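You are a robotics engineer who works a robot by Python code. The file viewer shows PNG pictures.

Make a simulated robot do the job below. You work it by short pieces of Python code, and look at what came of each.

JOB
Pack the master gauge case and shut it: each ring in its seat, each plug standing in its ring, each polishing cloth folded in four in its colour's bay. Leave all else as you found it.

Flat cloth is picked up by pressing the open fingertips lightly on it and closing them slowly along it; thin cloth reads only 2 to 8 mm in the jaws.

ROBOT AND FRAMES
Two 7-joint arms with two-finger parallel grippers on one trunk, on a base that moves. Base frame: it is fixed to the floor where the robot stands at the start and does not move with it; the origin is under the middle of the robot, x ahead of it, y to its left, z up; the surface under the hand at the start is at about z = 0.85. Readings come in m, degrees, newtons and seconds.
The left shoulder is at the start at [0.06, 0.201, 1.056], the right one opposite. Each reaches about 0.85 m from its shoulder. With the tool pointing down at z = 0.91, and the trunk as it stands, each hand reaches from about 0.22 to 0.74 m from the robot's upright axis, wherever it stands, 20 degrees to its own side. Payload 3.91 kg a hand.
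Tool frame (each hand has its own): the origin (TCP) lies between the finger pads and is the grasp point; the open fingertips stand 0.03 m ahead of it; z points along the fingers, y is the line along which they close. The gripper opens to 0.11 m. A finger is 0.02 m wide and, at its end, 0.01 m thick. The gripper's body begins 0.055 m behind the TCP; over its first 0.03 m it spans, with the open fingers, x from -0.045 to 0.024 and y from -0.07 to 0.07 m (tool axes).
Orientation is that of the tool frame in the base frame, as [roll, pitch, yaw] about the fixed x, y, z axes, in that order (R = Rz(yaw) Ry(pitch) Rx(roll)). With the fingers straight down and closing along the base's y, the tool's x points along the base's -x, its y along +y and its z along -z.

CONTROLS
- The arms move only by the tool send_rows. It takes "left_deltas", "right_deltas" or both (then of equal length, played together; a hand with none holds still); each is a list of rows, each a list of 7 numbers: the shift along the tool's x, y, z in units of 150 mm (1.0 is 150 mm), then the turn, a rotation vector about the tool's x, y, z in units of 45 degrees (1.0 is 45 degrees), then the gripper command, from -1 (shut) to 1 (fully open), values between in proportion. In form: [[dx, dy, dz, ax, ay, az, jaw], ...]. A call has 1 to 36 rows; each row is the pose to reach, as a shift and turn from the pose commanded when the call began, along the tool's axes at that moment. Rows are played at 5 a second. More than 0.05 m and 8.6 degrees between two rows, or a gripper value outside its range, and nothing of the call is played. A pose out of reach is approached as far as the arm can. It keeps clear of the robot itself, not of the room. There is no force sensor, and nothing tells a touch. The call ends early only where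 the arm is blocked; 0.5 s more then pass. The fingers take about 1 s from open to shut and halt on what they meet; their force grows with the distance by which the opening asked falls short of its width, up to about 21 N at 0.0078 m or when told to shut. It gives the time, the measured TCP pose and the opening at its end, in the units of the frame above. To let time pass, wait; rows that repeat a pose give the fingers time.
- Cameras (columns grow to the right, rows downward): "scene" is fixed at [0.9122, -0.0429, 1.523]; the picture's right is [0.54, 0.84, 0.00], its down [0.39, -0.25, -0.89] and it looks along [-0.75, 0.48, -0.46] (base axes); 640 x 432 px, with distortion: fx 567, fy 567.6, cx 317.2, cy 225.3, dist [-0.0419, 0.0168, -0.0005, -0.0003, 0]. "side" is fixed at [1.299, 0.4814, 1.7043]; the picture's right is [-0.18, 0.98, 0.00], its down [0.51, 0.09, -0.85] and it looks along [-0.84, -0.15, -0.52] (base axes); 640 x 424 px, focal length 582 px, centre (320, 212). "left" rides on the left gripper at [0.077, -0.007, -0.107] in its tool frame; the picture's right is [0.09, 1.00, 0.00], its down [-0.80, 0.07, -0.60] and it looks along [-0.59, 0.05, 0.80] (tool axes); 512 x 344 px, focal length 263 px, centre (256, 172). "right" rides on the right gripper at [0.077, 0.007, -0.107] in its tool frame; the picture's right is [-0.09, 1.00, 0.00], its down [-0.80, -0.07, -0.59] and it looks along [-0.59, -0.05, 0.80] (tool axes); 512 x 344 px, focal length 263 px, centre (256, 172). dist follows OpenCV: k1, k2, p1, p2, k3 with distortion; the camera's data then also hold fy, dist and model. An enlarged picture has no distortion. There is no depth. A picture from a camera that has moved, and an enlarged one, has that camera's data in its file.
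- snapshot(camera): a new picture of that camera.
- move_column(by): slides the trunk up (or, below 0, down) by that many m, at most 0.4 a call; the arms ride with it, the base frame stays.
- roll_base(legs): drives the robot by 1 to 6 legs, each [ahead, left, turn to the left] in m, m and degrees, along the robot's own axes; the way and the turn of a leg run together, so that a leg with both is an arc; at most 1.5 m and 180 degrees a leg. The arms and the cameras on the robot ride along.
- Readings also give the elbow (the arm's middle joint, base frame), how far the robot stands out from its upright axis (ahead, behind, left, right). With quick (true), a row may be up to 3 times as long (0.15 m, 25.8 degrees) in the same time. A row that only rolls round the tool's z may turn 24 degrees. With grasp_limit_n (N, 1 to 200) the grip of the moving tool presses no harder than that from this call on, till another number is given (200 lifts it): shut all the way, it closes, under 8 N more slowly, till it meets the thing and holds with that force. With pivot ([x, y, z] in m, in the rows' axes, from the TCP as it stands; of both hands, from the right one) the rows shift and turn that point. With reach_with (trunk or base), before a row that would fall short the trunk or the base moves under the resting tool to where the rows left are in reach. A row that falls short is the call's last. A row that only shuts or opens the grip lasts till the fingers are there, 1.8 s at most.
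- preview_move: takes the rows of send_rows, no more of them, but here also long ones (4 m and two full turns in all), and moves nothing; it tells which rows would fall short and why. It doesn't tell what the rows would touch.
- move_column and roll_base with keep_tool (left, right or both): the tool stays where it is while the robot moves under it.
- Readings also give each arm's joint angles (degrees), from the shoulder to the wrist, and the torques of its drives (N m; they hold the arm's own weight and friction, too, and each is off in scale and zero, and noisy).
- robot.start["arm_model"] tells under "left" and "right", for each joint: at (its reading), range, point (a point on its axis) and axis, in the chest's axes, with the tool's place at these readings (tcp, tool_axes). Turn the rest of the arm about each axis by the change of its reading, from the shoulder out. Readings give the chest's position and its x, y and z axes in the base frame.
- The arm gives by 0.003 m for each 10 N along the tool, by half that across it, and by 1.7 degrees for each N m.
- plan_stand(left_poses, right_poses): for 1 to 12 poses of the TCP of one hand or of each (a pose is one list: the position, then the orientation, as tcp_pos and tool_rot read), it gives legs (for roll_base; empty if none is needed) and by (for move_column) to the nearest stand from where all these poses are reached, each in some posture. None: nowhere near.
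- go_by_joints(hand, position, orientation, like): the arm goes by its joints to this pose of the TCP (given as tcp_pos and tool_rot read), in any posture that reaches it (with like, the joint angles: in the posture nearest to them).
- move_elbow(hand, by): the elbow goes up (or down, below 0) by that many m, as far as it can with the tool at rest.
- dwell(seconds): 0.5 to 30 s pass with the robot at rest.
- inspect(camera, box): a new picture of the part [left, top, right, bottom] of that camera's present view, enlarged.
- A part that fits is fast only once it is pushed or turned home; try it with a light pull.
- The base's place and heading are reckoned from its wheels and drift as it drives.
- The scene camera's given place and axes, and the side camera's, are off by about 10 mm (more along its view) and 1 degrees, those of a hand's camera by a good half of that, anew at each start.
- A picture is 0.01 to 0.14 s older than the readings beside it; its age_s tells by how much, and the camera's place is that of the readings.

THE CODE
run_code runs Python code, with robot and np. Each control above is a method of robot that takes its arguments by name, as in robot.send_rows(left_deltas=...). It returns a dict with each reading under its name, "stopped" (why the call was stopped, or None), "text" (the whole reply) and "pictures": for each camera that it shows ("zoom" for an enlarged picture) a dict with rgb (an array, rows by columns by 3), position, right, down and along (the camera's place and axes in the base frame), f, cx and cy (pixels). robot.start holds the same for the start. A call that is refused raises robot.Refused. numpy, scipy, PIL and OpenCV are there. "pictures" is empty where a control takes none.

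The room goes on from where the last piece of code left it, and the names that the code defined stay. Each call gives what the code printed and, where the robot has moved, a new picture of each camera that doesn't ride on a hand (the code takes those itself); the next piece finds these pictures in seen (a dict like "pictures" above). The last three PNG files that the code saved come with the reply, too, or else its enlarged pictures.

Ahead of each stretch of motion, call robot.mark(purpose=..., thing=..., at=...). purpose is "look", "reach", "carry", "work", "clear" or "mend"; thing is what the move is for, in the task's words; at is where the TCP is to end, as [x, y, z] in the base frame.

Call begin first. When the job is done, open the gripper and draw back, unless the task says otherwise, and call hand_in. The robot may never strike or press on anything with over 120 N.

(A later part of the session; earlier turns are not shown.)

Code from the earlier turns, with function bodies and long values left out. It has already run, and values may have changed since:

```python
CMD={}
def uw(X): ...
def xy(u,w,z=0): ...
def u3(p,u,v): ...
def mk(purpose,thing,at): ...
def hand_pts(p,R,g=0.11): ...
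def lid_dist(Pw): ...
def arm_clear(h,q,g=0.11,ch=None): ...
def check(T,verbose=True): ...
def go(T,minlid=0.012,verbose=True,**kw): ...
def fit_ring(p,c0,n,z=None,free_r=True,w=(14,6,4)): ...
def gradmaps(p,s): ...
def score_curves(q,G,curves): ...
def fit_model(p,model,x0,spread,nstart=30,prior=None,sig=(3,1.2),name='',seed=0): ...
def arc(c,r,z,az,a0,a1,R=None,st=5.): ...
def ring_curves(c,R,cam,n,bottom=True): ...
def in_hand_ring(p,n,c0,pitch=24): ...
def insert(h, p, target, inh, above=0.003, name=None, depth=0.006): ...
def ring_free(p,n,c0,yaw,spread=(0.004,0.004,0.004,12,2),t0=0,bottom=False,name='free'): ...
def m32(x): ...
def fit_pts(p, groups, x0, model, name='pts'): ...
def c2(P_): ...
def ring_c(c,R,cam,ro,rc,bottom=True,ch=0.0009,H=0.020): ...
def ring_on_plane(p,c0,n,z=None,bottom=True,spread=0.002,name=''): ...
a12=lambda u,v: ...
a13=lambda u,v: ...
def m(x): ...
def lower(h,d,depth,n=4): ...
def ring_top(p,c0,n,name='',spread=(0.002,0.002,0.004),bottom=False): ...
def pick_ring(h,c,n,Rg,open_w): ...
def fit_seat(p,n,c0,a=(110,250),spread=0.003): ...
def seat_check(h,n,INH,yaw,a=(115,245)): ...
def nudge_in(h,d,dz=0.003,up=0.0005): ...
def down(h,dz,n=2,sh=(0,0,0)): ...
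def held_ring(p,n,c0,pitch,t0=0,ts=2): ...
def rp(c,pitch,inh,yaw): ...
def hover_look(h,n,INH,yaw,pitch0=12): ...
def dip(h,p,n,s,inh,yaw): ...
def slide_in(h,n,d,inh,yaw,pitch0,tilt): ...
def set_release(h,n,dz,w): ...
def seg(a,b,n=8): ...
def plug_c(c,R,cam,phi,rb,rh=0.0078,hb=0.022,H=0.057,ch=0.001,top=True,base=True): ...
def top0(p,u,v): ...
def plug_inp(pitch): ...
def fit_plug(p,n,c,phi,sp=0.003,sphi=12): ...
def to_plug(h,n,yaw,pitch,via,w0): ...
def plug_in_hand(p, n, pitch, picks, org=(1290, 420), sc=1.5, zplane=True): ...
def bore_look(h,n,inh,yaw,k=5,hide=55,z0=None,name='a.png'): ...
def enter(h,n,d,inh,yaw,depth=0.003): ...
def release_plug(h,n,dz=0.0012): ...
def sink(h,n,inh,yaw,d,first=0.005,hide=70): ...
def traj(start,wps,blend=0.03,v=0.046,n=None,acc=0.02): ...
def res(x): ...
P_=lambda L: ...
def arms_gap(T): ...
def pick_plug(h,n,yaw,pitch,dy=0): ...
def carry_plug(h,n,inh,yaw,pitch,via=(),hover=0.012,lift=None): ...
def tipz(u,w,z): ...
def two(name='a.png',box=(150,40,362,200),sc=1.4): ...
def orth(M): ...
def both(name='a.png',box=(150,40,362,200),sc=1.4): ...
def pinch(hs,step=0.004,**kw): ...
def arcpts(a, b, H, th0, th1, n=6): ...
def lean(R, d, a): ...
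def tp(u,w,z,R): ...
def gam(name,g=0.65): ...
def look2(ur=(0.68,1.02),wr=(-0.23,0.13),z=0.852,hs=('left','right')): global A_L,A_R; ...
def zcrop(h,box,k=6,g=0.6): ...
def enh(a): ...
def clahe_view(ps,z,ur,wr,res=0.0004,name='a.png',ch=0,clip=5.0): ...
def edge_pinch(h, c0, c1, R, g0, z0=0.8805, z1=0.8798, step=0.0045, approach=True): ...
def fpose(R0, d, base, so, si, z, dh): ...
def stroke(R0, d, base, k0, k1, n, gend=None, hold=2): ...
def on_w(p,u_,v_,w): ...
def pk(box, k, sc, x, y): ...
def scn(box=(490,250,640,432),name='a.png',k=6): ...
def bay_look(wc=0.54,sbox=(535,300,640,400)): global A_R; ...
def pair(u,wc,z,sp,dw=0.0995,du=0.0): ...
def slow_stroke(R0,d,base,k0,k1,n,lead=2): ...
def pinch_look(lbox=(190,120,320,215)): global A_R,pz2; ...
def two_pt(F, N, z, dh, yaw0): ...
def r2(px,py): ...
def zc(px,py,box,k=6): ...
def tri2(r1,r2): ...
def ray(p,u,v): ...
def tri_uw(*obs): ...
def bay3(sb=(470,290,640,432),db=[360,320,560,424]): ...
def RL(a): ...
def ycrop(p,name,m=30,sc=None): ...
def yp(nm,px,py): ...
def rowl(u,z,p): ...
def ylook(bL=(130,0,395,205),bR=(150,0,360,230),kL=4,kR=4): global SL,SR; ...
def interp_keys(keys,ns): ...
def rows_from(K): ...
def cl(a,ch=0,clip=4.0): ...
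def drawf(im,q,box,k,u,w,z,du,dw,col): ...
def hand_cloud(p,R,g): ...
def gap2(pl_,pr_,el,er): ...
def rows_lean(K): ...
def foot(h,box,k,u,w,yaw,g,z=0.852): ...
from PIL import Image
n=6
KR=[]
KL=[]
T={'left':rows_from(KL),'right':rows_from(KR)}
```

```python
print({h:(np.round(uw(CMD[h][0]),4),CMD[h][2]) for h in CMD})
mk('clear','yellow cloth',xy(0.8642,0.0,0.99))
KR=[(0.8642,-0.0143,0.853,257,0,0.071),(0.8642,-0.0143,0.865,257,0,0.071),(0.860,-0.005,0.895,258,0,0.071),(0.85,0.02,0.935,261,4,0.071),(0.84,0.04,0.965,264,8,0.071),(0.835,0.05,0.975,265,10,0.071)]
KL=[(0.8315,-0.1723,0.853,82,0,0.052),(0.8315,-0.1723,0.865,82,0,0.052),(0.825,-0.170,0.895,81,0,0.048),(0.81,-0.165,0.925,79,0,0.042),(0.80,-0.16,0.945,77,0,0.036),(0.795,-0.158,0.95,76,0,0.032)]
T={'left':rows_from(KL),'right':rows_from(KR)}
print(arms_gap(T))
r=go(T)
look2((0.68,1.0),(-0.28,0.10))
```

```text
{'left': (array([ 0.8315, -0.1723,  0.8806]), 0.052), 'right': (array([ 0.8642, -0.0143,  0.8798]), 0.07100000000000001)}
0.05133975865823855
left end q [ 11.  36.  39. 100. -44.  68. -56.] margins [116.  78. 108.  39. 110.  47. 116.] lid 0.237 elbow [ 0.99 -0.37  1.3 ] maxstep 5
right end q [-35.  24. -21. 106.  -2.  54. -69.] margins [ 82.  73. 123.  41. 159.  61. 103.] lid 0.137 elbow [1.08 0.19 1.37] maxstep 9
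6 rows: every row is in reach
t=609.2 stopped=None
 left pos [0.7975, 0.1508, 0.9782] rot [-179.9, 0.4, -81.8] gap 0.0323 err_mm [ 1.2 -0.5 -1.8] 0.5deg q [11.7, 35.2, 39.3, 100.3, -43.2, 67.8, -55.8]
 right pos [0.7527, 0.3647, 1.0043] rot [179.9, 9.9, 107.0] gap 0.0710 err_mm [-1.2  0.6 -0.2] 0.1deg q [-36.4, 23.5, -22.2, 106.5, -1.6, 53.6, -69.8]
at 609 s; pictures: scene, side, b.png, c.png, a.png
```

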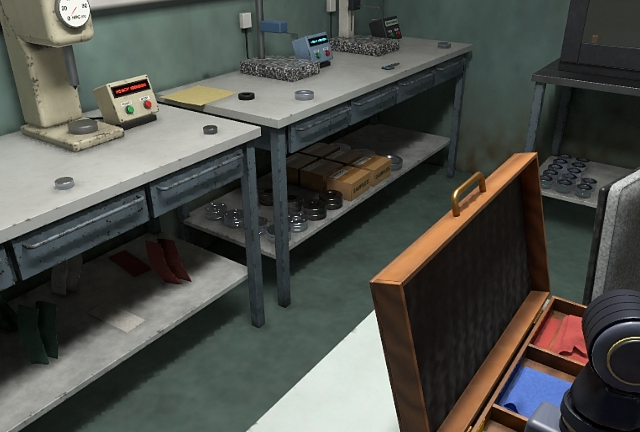

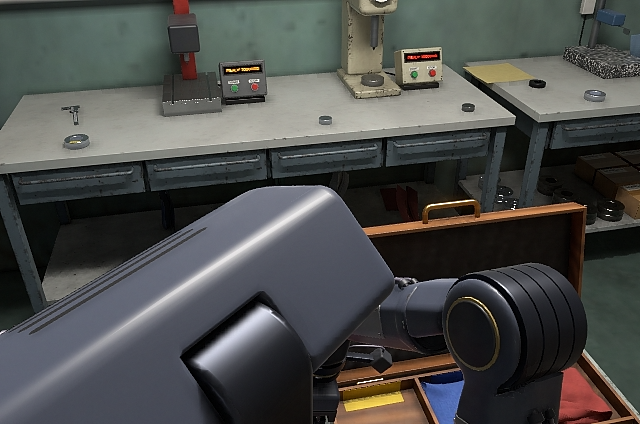

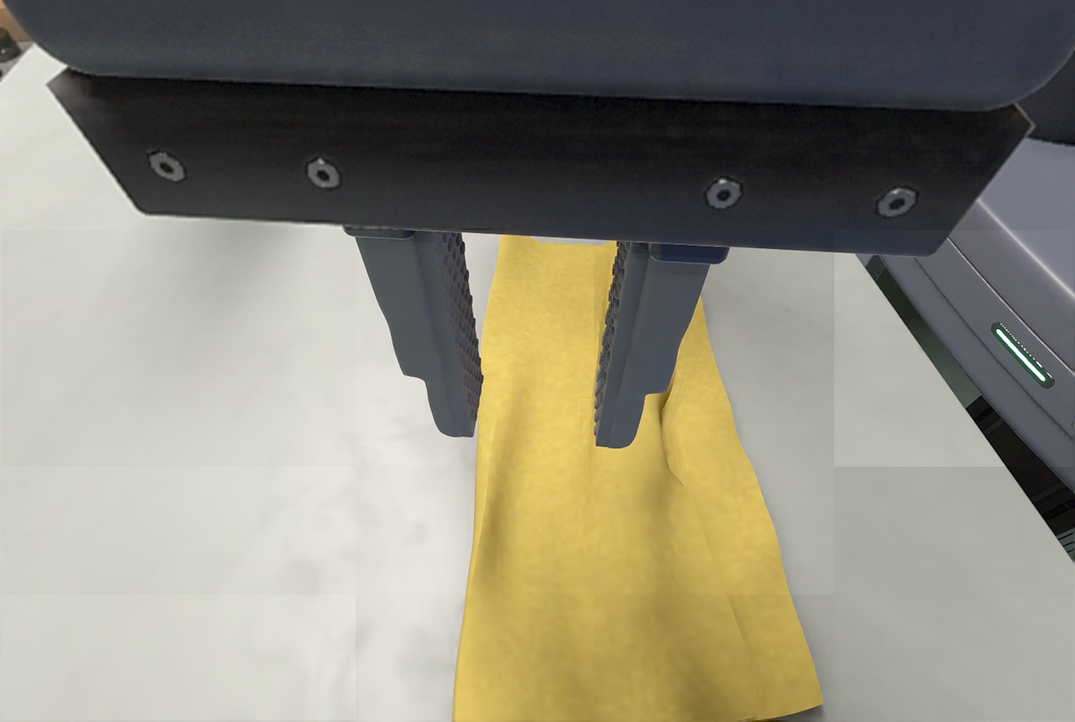

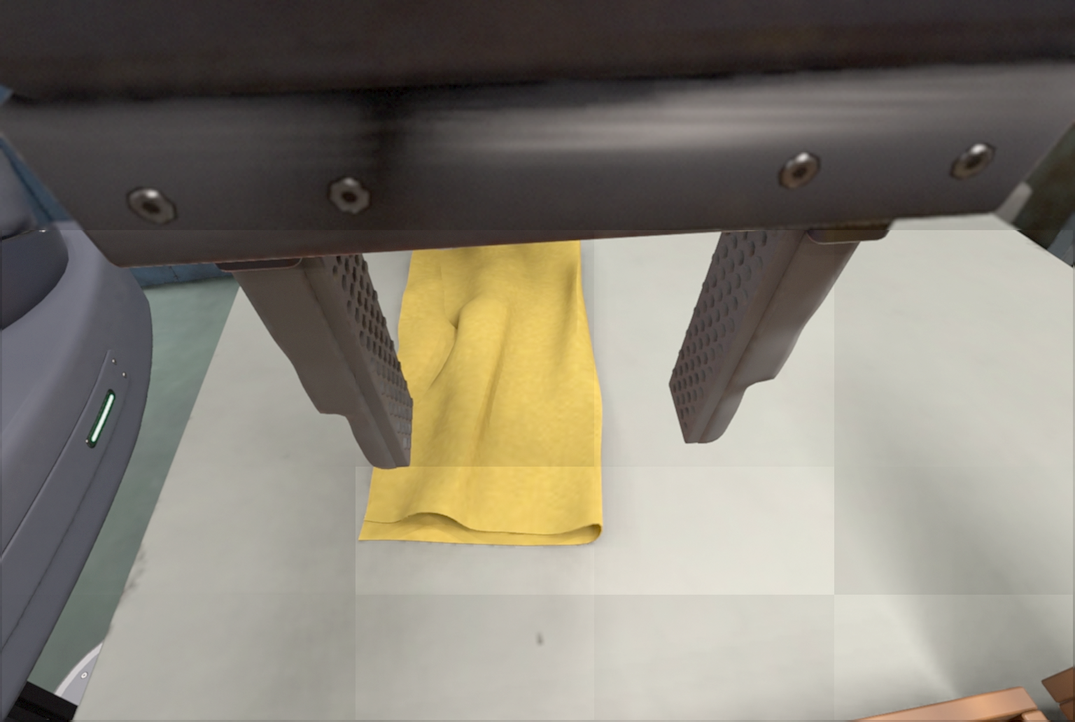

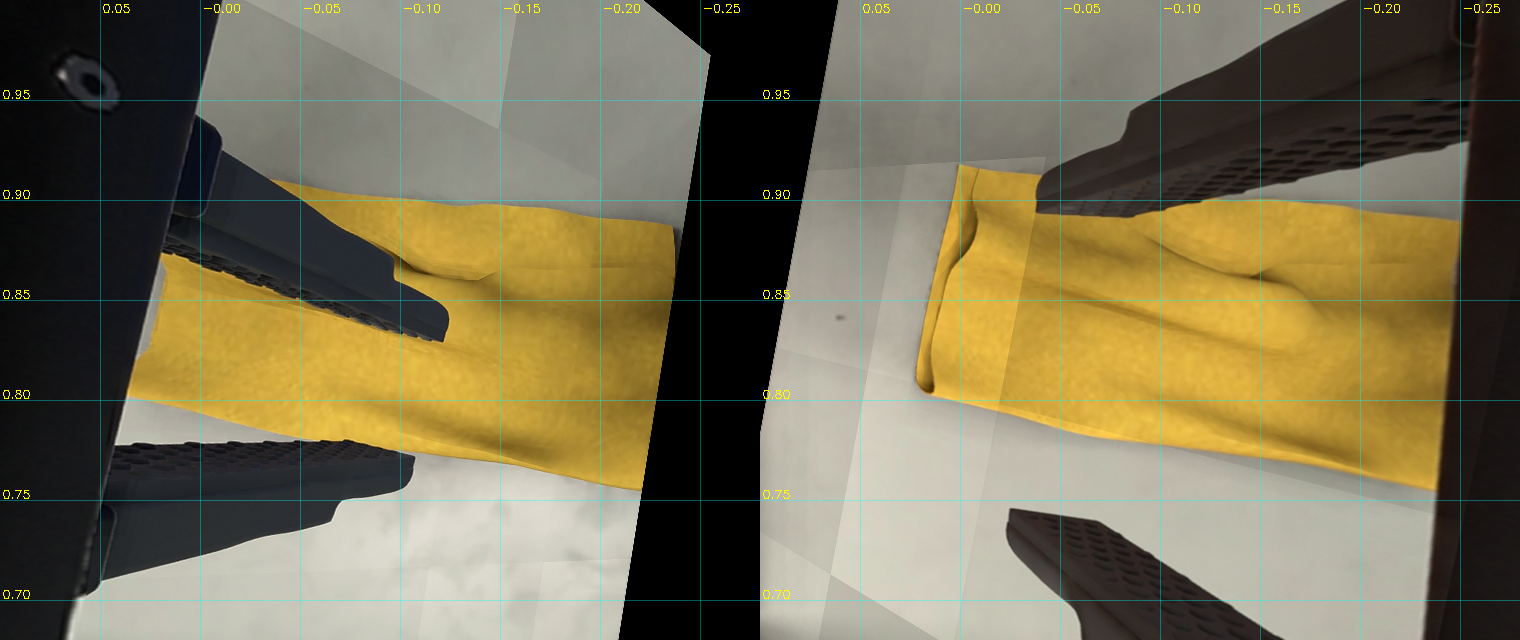

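```python
mk('reach','yellow cloth',xy(0.797,-0.015,0.8815))
KL=interp_keys([(0.795,-0.158,0.95,76,0,0.032),(0.796,-0.10,0.94,76,0,0.032),(0.797,-0.035,0.905,76,0,0.032),(0.797,-0.015,0.878,76,0,0.032)],[3,3,3])
KR=interp_keys([(0.835,0.05,0.975,265,10,0.071),(0.81,0.12,1.005,268,27,0.074),(0.78,0.17,1.02,270,45,0.074)],[4,5])
T={'left':rows_from(KL),'right':rows_from(KR)}
print(len(KL),len(KR),KL[0],KL[-1],arms_gap(T))
r=go(T)
foot('left',(130,0,395,205),4,0.797,-0.015,76,0.032)
```

```text
9 9 [ 7.95333333e-01 -1.39429690e-01  9.48559671e-01  7.60000000e+01
  0.00000000e+00  3.20000000e-02] [ 7.97e-01 -1.50e-02  8.78e-01  7.60e+01  0.00e+00  3.20e-02] 0.10144643979781347
left end q [ -8.  55.  34.  91. -51.  64. -37.] margins [120.  63. 108.  53. 113.  47. 119.] lid 0.110 elbow [ 0.91 -0.27  1.25] maxstep 4
right end q [   3.   26.  -18.   88.   32.   79. -120.] margins [ 98.  92. 126.  46. 132.  36.  52.] lid 0.081 elbow [1.04 0.27 1.34] maxstep 8
9 rows: every row is in reach
t=612.4 stopped=None
 left pos [0.7455, 0.2848, 0.9062] rot [-179.9, 0.4, -81.8] gap 0.0323 err_mm [ 0.9  0.1 -1.8] 0.5deg q [-7.8, 54.9, 33.9, 91.8, -50.8, 63.3, -37.0]
 right pos [0.6532, 0.4694, 1.0421] rot [-180.0, 45.2, 112.0] gap 0.0741 err_mm [ 1.6 -0.1  0.9] 0.2deg q [3.3, 25.8, -17.1, 88.4, 31.3, 78.7, -120.2]
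at 612 s; pictures: scene, side, 3245_zoom.png, 3246_zoom.png, 3247_zoom.png
```

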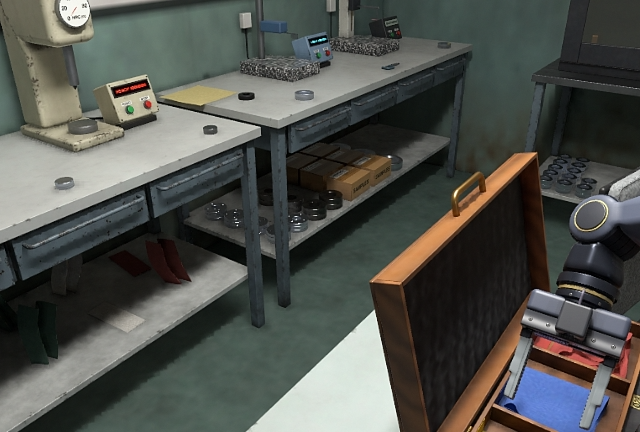

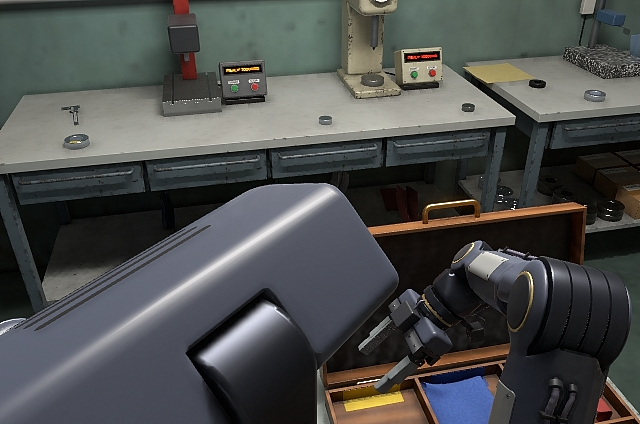

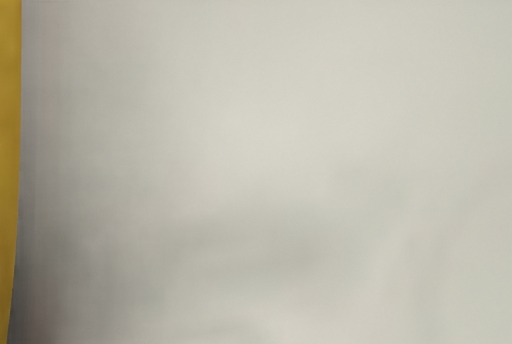

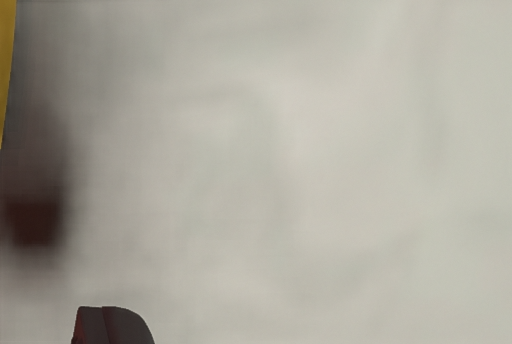

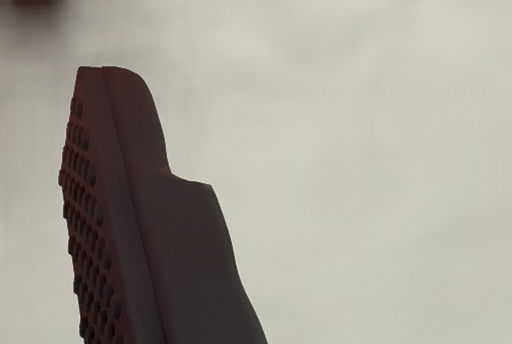

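```python
o=foot('left',(130,0,395,205),4,0.797,-0.015,76,0.032)
print(type(o), [type(x) for x in o] if isinstance(o,tuple) else '')
im=o[1] if isinstance(o,tuple) else o
(Image.fromarray(im) if isinstance(im,np.ndarray) else im).save('a.png')
p,a=zcrop('right',(150,0,380,200),4)
Image.fromarray(a).save('b.png')
```

```text
<class 'tuple'> [<class 'dict'>, <class 'numpy.ndarray'>]
at 612 s; pictures: a.png, b.png
```

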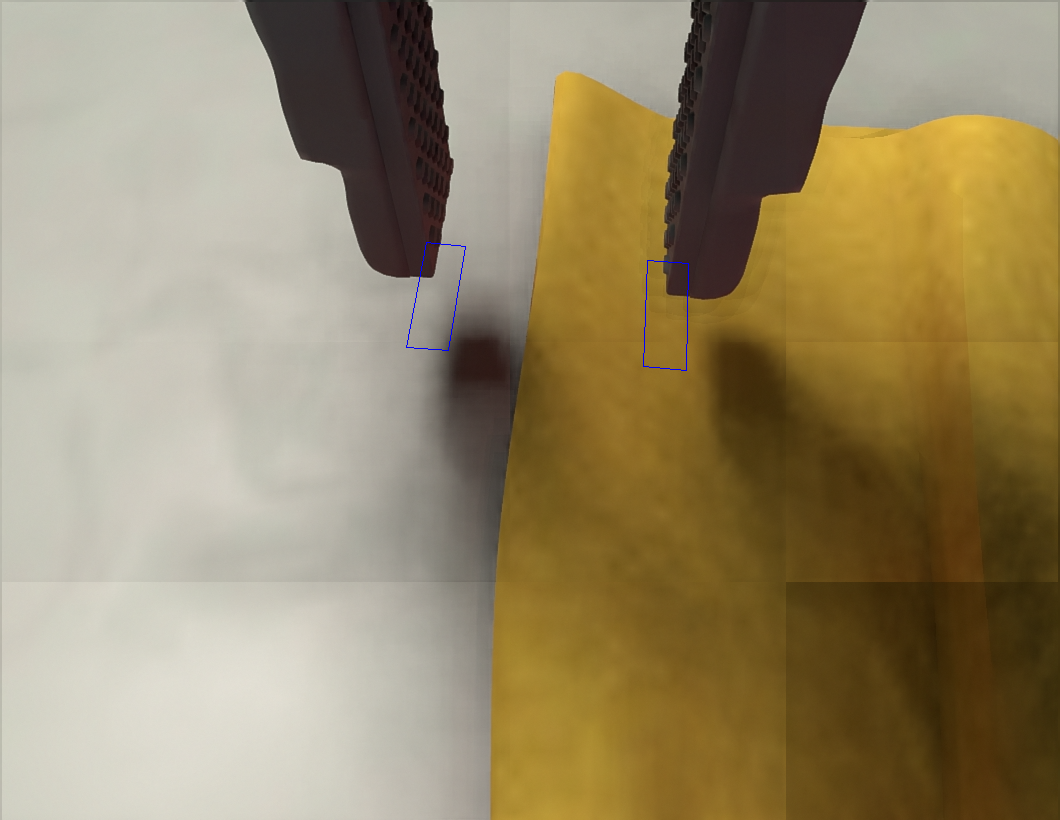

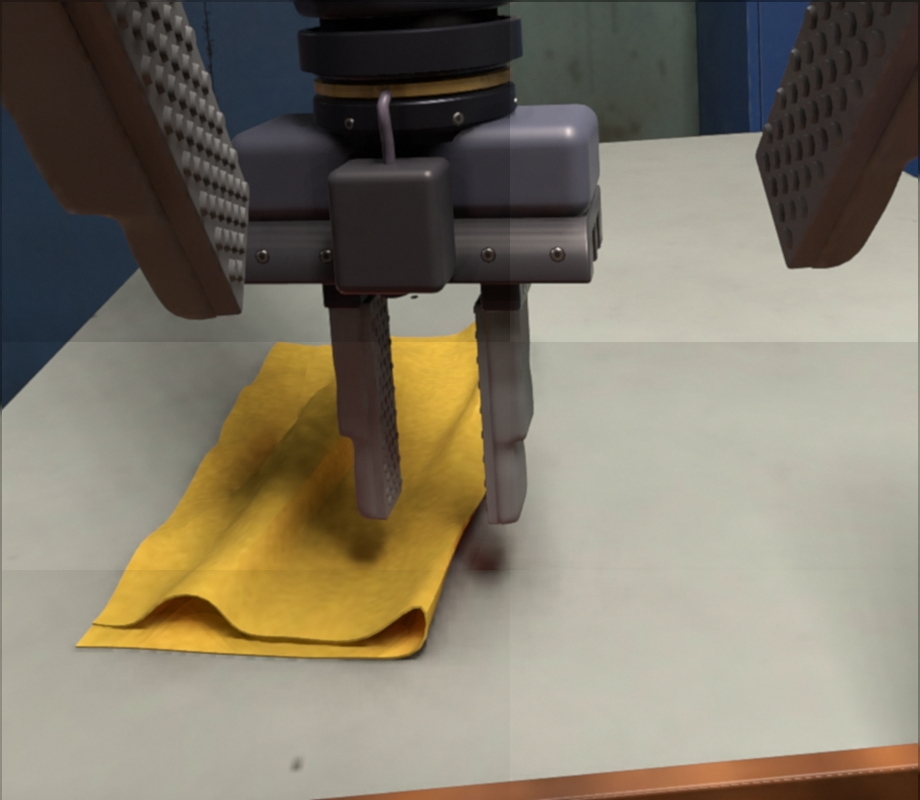

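```python
d=np.array([np.cos(np.radians(14)),-np.sin(np.radians(14))])
u0,w0=0.797,-0.015
KL=[(u0,w0,z,76,0,0.032) for z in (0.866,0.856,0.852,0.8513)]
n=8
for i in range(1,n+2):
    g=max(0.032*(1-i/n),0.0)
    s=0.0135*max(0,(i-0.7))/(n+0.3)
    KL.append((u0+d[0]*s,w0+d[1]*s,0.8513,76,0,g))
T={'left':rows_from(KL)}
r=go(T)
p,a=zcrop('left',(130,0,395,205),4); Image.fromarray(a).save('a.png')
p,a=zcrop('right',(150,0,380,200),4); Image.fromarray(a).save('b.png')
```

```text
left end q [ -8.  56.  32.  95. -53.  59. -34.] margins [121.  60. 114.  57. 111.  53. 135.] lid 0.105 elbow [ 0.9  -0.27  1.25] maxstep 1
13 rows: every row is in reach
t=615.8 stopped=None
 left pos [0.7577, 0.2863, 0.881] rot [180.0, 0.0, -81.6] gap 0.0021 err_mm [-0.3 -0.2 -0.3] 0.4deg q [-7.9, 56.0, 31.8, 95.4, -52.9, 59.1, -34.1]
at 616 s; pictures: scene, side, a.png, b.png
```

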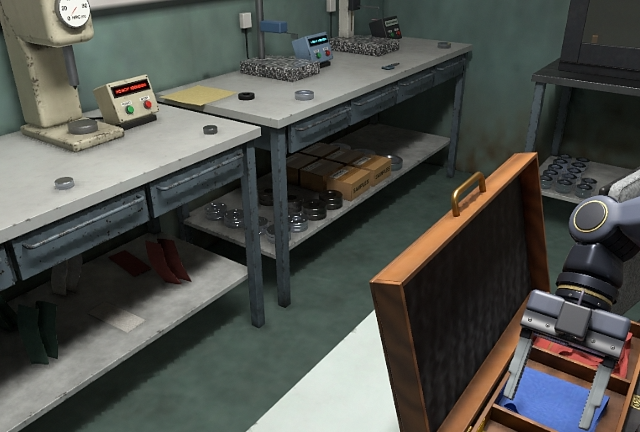

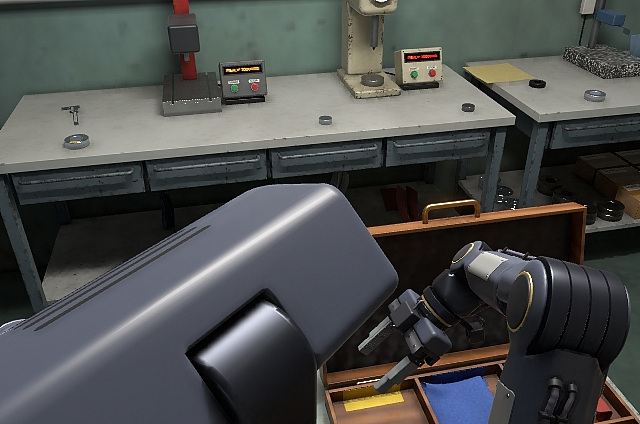

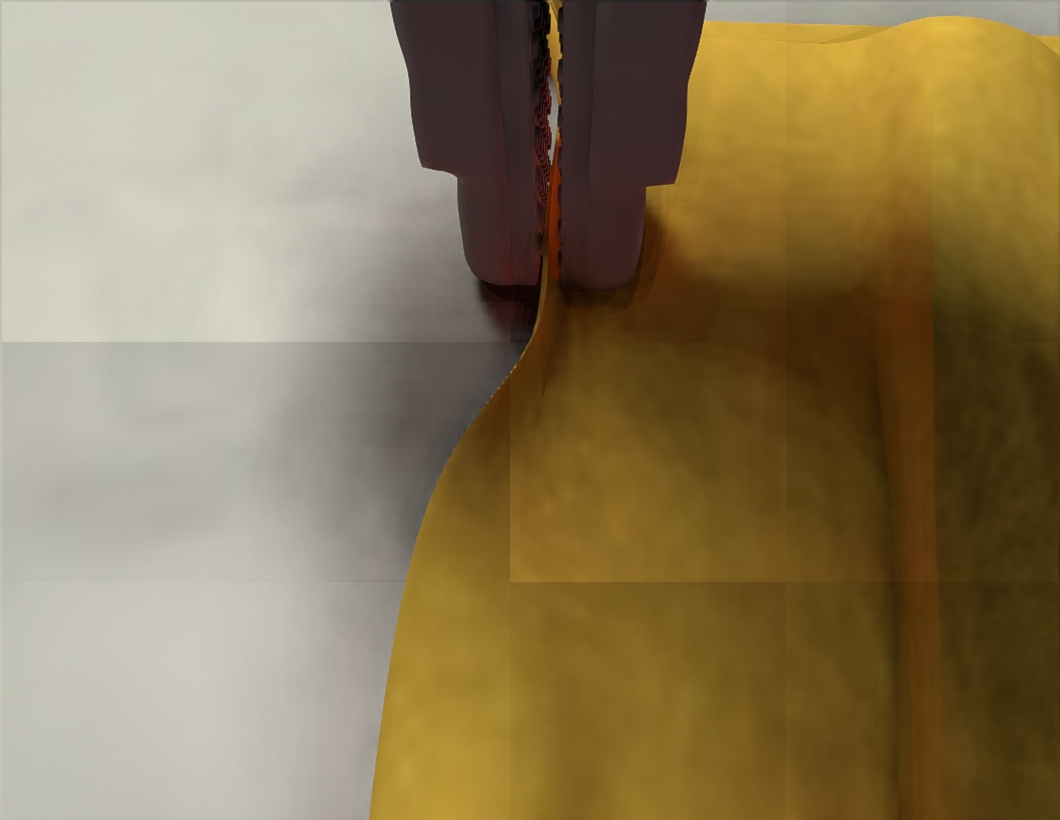

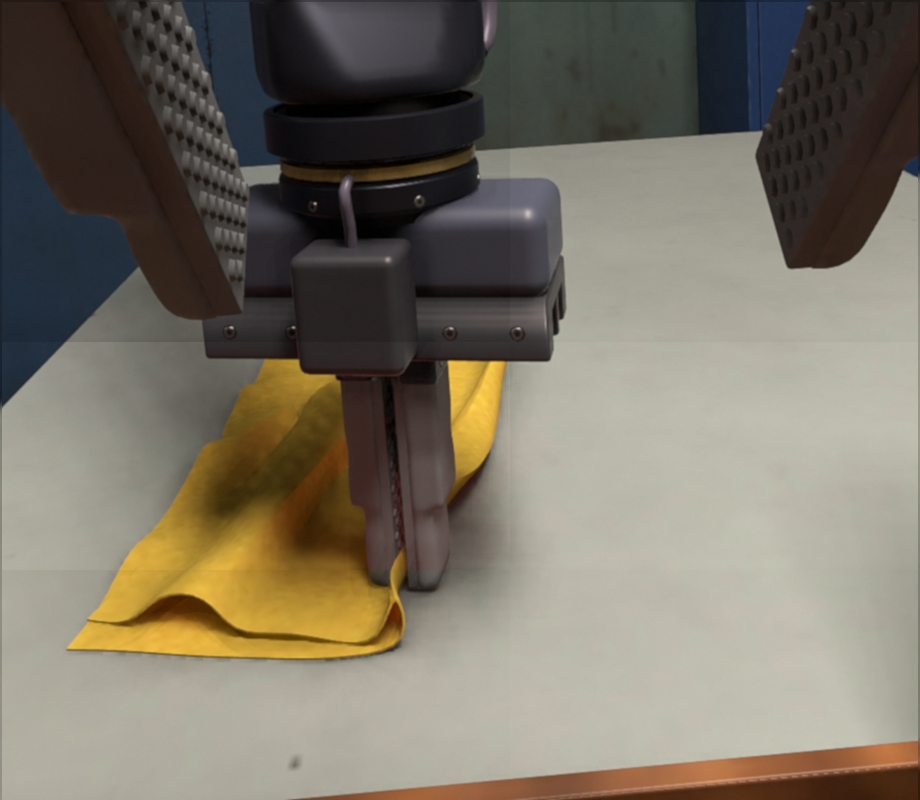

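```python
mk('work','yellow cloth',xy(0.781,-0.05,1.036))
u1,w1=0.797+d[0]*0.0135,-0.015+d[1]*0.0135
KL=interp_keys([(u1,w1,0.8513,76,0,0),(u1+0.002,w1-0.002,0.875,77,1,0),(0.805,-0.03,0.95,84,14,0),(0.78,-0.035,1.01,90,30,0)],[3,4,5])
T={'left':rows_from(KL)}
print(arms_gap(T))
r=go(T)
p,a=zcrop('right',(150,0,380,230),4); Image.fromarray(a).save('b.png'); SR=p
p,a=zcrop('left',(130,0,395,205),4); Image.fromarray(a).save('a.png'); SL=p
```

```text
0.11422138730867945
left end q [ 17.  40.  52.  94. -27.  56. -48.] margins [112.  62.  95.  56. 111.  54. 124.] lid 0.119 elbow [ 0.97 -0.39  1.28] maxstep 4
12 rows: every row is in reach
t=618.7 stopped=None
 left pos [0.7418, 0.2476, 1.037] rot [-179.9, 29.8, -68.0] gap 0.0021 err_mm [-0.1  1.8  1. ] 0.2deg q [16.6, 39.8, 52.2, 94.4, -26.8, 56.0, -47.4]
at 619 s; pictures: scene, side, b.png, a.png
```

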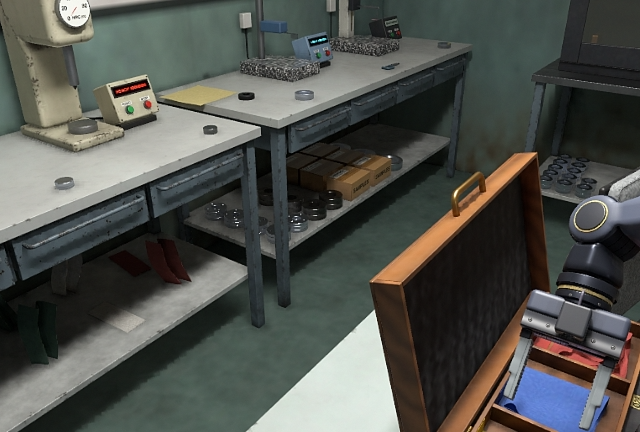

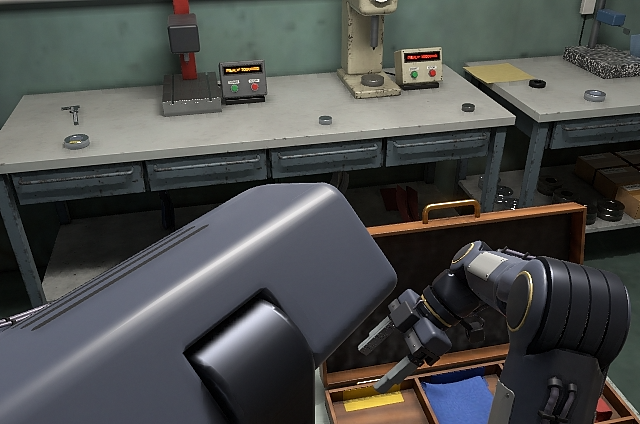

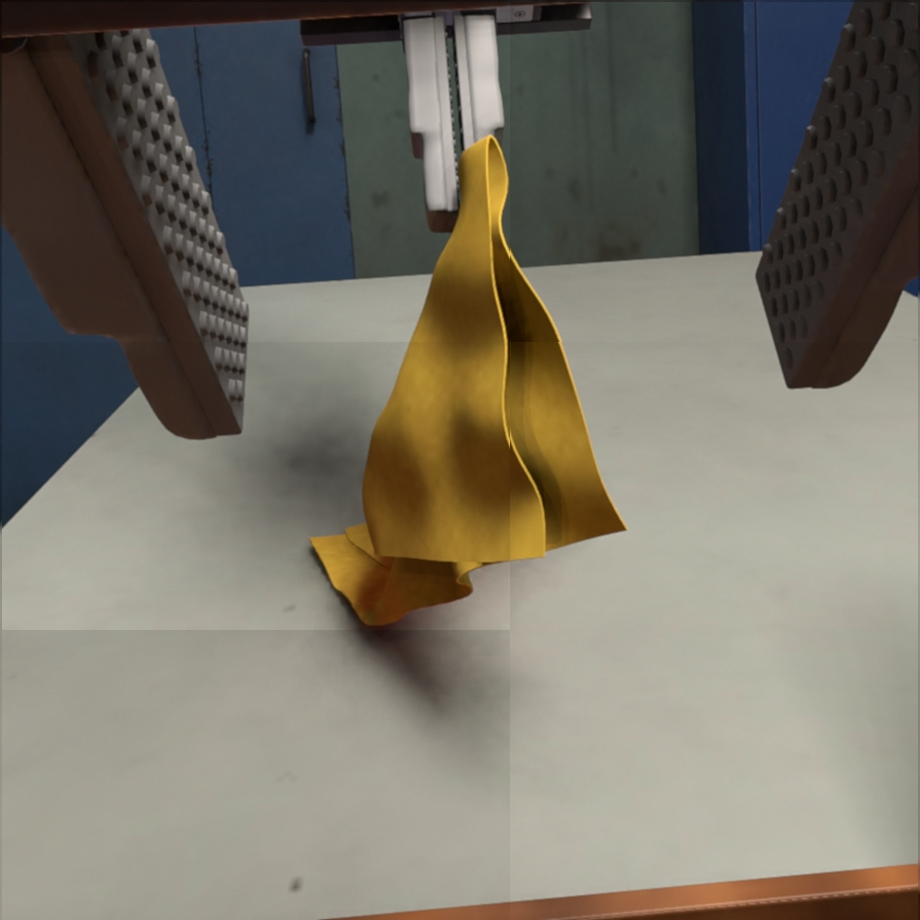

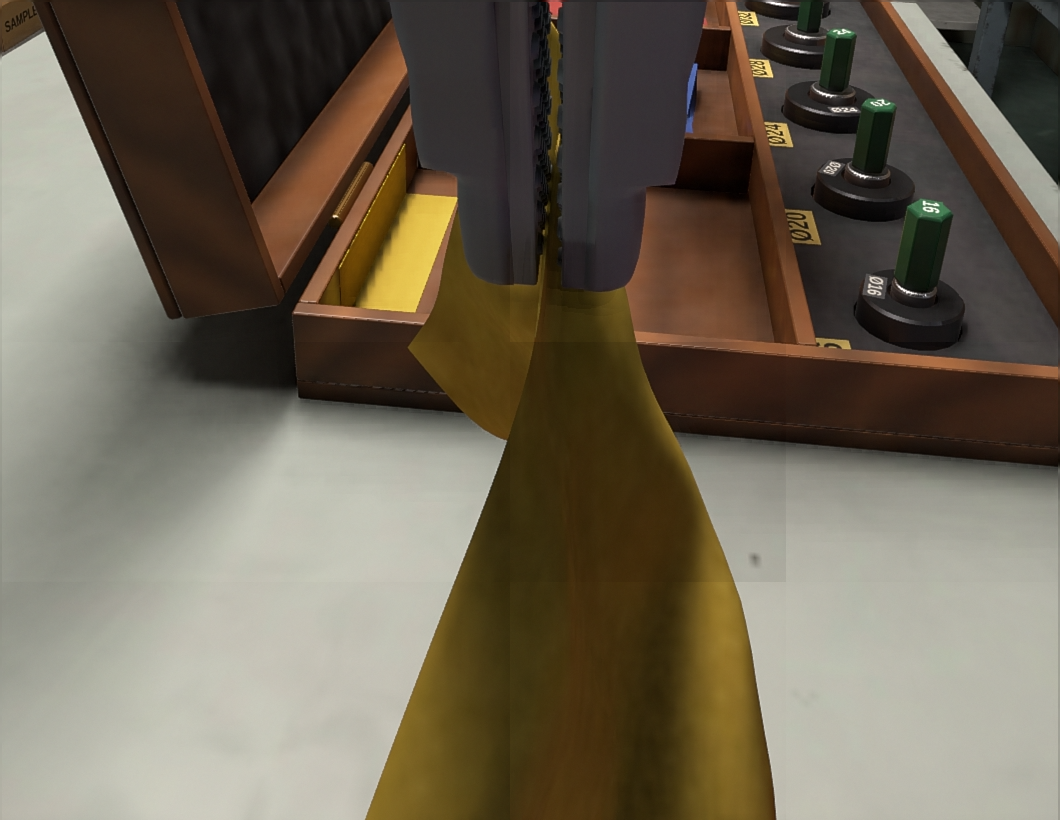

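```python
SR['cam']='right'; SL['cam']='left'
bR=(150,0,380,230); bL=(130,0,395,205)
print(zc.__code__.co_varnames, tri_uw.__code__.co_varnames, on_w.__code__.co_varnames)
print({k:(v if k!='rgb' else v.shape) for k,v in SR.items()})
sR=robot.snapshot(camera='right')['pictures']['right']; sR['cam']='right'
sL=robot.snapshot(camera='left')['pictures']['left']; sL['cam']='left'
print(tri_uw((sR,zc(627,529,bR,4)),(sL,zc(408,348,bL,4))))
for nm,px in [('apex',(490,135)),('near corner',(545,556)),('far corner',(627,529)),('near mid',(506,340)),('far mid',(560,340)),('tips',(455,210))]:
    print(nm,[np.round(on_w(sR,*zc(*px,bR,4),w),3) for w in (-0.03,-0.01,0.01,0.03,0.05)])
```

```text
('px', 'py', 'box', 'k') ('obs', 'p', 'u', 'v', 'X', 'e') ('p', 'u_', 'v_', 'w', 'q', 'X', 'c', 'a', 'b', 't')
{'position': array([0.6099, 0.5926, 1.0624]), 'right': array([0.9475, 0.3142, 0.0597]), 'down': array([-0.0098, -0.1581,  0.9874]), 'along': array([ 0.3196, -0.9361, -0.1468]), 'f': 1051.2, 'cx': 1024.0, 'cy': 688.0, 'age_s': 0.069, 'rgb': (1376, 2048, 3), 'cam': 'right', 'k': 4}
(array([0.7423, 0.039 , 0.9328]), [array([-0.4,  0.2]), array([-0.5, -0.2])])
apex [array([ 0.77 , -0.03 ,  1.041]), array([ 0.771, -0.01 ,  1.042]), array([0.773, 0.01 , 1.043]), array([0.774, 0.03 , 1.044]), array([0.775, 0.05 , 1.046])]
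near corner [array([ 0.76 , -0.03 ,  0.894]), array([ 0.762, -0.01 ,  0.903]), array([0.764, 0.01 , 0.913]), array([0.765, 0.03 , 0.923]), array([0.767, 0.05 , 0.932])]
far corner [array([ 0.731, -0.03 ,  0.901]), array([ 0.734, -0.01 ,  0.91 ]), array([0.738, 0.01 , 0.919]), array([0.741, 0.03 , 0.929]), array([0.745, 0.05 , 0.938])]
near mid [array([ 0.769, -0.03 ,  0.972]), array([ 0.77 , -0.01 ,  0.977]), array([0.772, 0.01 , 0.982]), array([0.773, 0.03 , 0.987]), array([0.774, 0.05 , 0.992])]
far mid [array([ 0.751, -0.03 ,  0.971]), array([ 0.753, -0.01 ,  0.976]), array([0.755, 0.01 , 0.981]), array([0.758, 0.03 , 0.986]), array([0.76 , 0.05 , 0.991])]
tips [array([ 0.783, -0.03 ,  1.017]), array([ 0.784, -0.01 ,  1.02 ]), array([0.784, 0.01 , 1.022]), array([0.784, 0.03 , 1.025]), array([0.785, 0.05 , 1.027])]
at 619 s; pictures: none, as the robot has not moved
```

```python
mk('reach','yellow cloth',xy(0.773,0.017,0.998))
KL=interp_keys([(0.78,-0.035,1.01,90,30,0),(0.78,-0.035,1.03,90,32,0)],[9])
KR=interp_keys([(0.78,0.17,1.02,270,45,0.074),(0.777,0.115,1.008,270,68,0.074),(0.773,0.062,1.003,270,84,0.074)],[4,5])
T={'left':rows_from(KL),'right':rows_from(KR)}
print(arms_gap(T))
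r=go(T)
bR=(130,0,400,250)
p,a=zcrop('right',bR,4); Image.fromarray(a).save('b.png')
p,a=zcrop('left',bL,4); Image.fromarray(a).save('a.png')
sR=robot.snapshot(camera='right')['pictures']['right']; sR['cam']='right'
sL=robot.snapshot(camera='left')['pictures']['left']; sL['cam']='left'
```

```text
0.08513902831399259
left end q [ 18.  39.  54.  93. -25.  57. -49.] margins [111.  78.  93.  58. 137.  58. 123.] lid 0.182 elbow [ 0.98 -0.4   1.28] maxstep 0
right end q [  15.   43.   -4.   94.   61.   85. -140.] margins [114.  75. 132.  58. 103.  30.  32.] lid 0.054 elbow [0.97 0.3  1.27] maxstep 5
9 rows: every row is in reach
t=622.2 stopped=None
 left pos [0.7425, 0.2439, 1.0563] rot [-179.9, 32.1, -68.1] gap 0.0021 err_mm [ 0.2 -1.1  0.9] 0.2deg q [18.2, 38.7, 54.4, 93.2, -24.2, 57.4, -48.9]
 right pos [0.6817, 0.3747, 1.0076] rot [179.4, 83.7, 111.6] gap 0.0741 err_mm [-0.6 -0.   1.5] 0.4deg q [14.2, 42.5, -4.4, 94.4, 60.7, 84.8, -140.0]
at 622 s; pictures: scene, side, b.png, a.png
```

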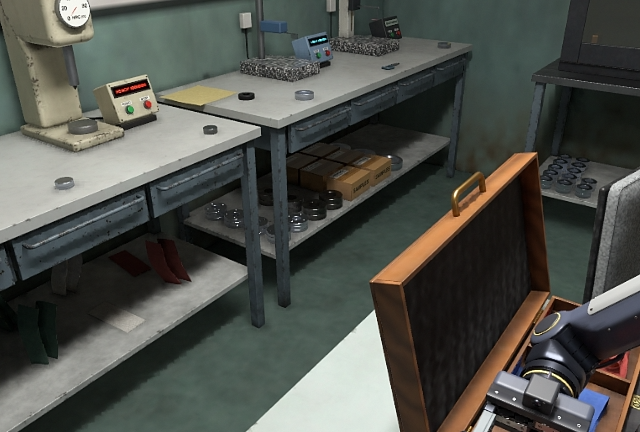

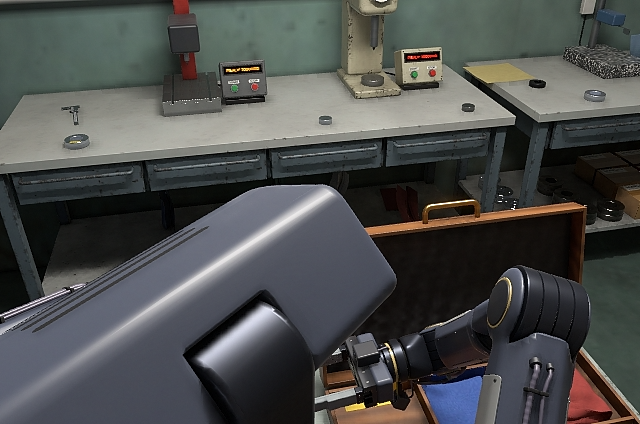

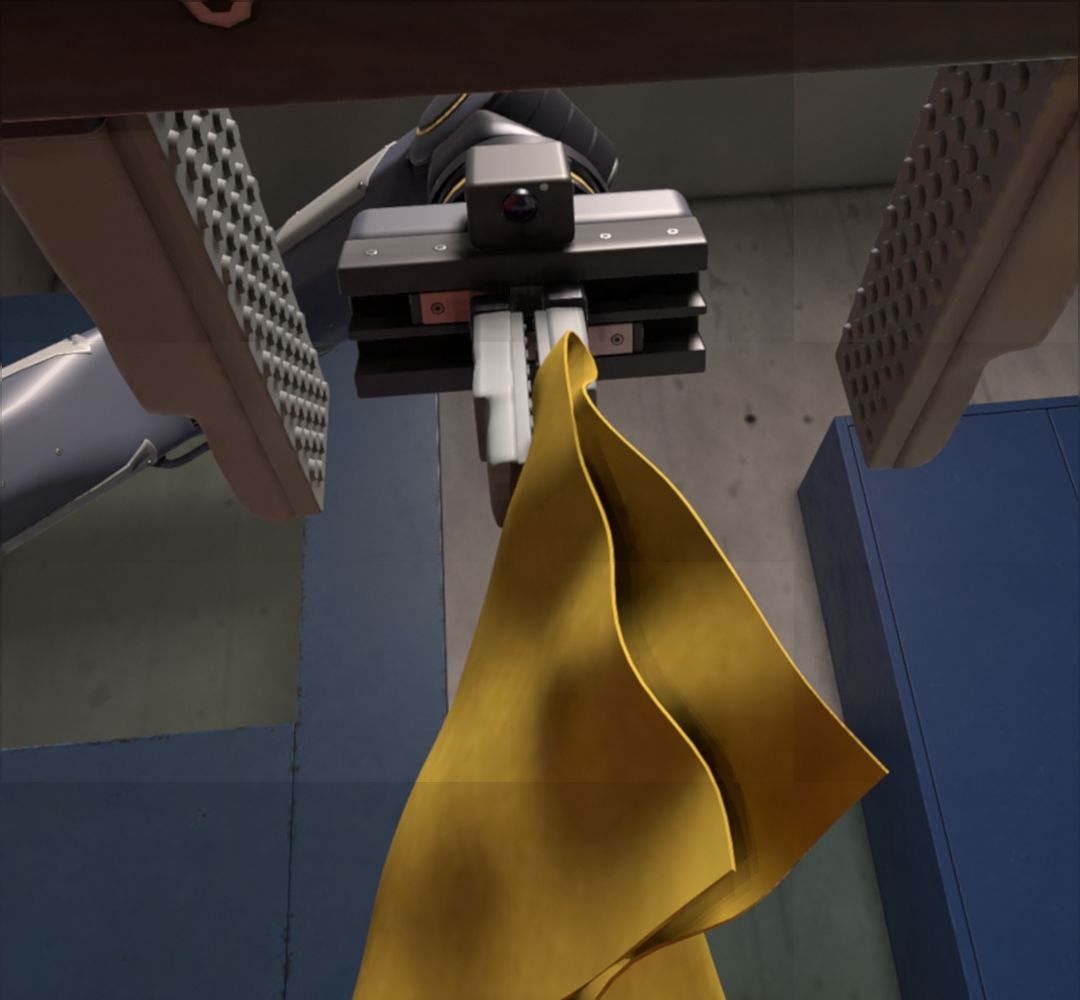

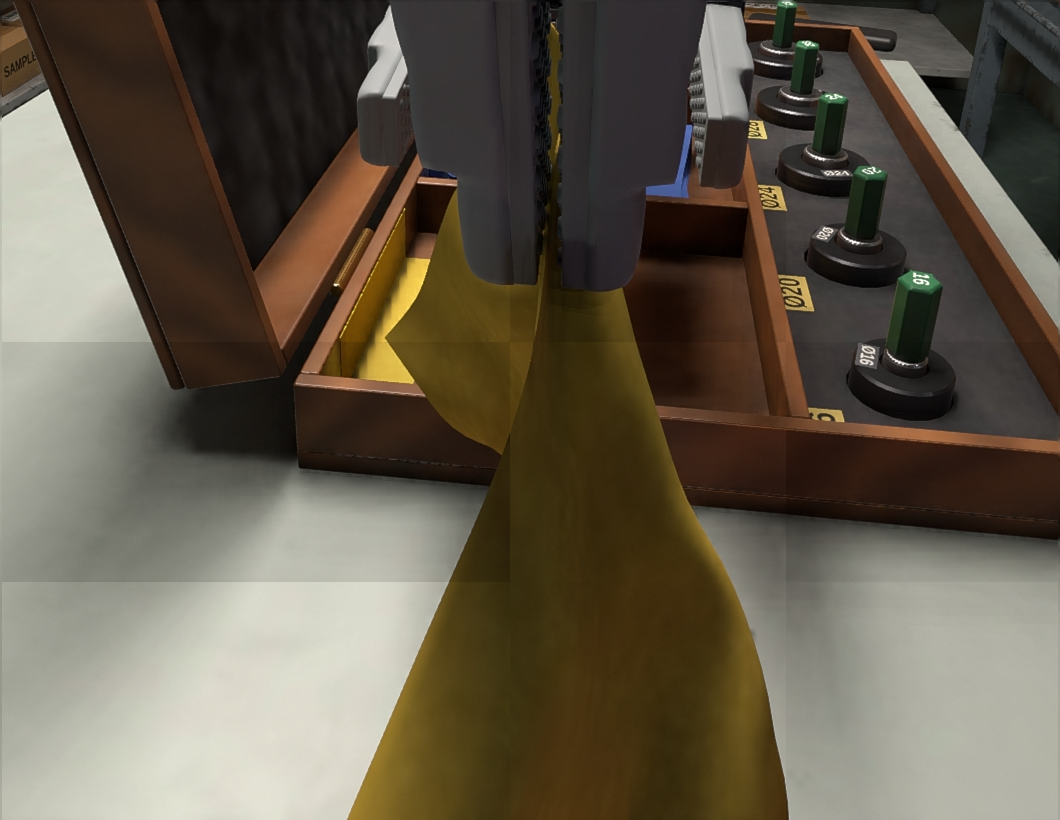

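```python
print(tri_uw((sR,zc(888,771,bR,4)),(sL,zc(386,337,bL,4))))
for nm,px in [('apex',(570,332)),('near corner',(735,869)),('far corner',(888,771)),('near mid',(615,580)),('far mid',(720,550))]:
    print(nm,[np.round(on_w(sR,*zc(*px,bR,4),w),3) for w in (-0.015,0.0,0.015,0.03,0.045)])
```

```text
(array([0.7356, 0.0428, 0.9573]), [array([ 0.4, -0.6]), array([0.3, 0.3])])
apex [array([ 0.77 , -0.015,  1.063]), array([0.771, 0.   , 1.054]), array([0.772, 0.015, 1.046]), array([0.772, 0.03 , 1.038]), array([0.773, 0.045, 1.029])]
near corner [array([ 0.75 , -0.015,  0.949]), array([0.752, 0.   , 0.949]), array([0.754, 0.015, 0.948]), array([0.757, 0.03 , 0.948]), array([0.759, 0.045, 0.948])]
far corner [array([ 0.718, -0.015,  0.963]), array([0.723, 0.   , 0.961]), array([0.727, 0.015, 0.96 ]), array([0.732, 0.03 , 0.959]), array([0.736, 0.045, 0.957])]
near mid [array([ 0.766, -0.015,  1.004]), array([0.767, 0.   , 0.999]), array([0.768, 0.015, 0.995]), array([0.769, 0.03 , 0.991]), array([0.77 , 0.045, 0.987])]
far mid [array([ 0.743, -0.015,  1.008]), array([0.746, 0.   , 1.003]), array([0.749, 0.015, 0.999]), array([0.751, 0.03 , 0.994]), array([0.754, 0.045, 0.99 ])]
at 622 s; pictures: none, as the robot has not moved
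```

```python
KR=list(interp_keys([(0.773,0.062,1.003,270,84,0.074),(0.769,0.025,1.002,270,85,0.074),(0.769,-0.011,1.000,270,85,0.072)],[2,3]))
for i,g in enumerate((0.058,0.044,0.030,0.018,0.008,0.0,0.0)):
    KR.append((0.769+0.005*min(1,(i+1)/5),-0.011,1.000,270,85,g))
T={'right':rows_from(KR)}
print(arms_gap({'right':T['right'],'left':[CMD['left']]*len(KR)}))
r=go(T)
p,a=zcrop('right',bR,4); Image.fromarray(a).save('b.png')
p,a=zcrop('left',bL,4); Image.fromarray(a).save('a.png')
```

```text
0.01933554812350098
right end q [   9.   45.   -1.   98.   67.   76. -143.] margins [116.  72. 144.  54.  97.  32.  29.] lid 0.049 elbow [0.96 0.28 1.27] maxstep 2
12 rows: every row is in reach
t=624.9 stopped=None
 right pos [0.7108, 0.3076, 1.0019] rot [178.0, 84.9, 109.7] gap 0.0024 err_mm [ 0.2  0.1 -0.7] 0.4deg q [8.2, 44.8, -1.3, 98.9, 67.2, 76.5, -142.9]
at 625 s; pictures: scene, side, b.png, a.png
```

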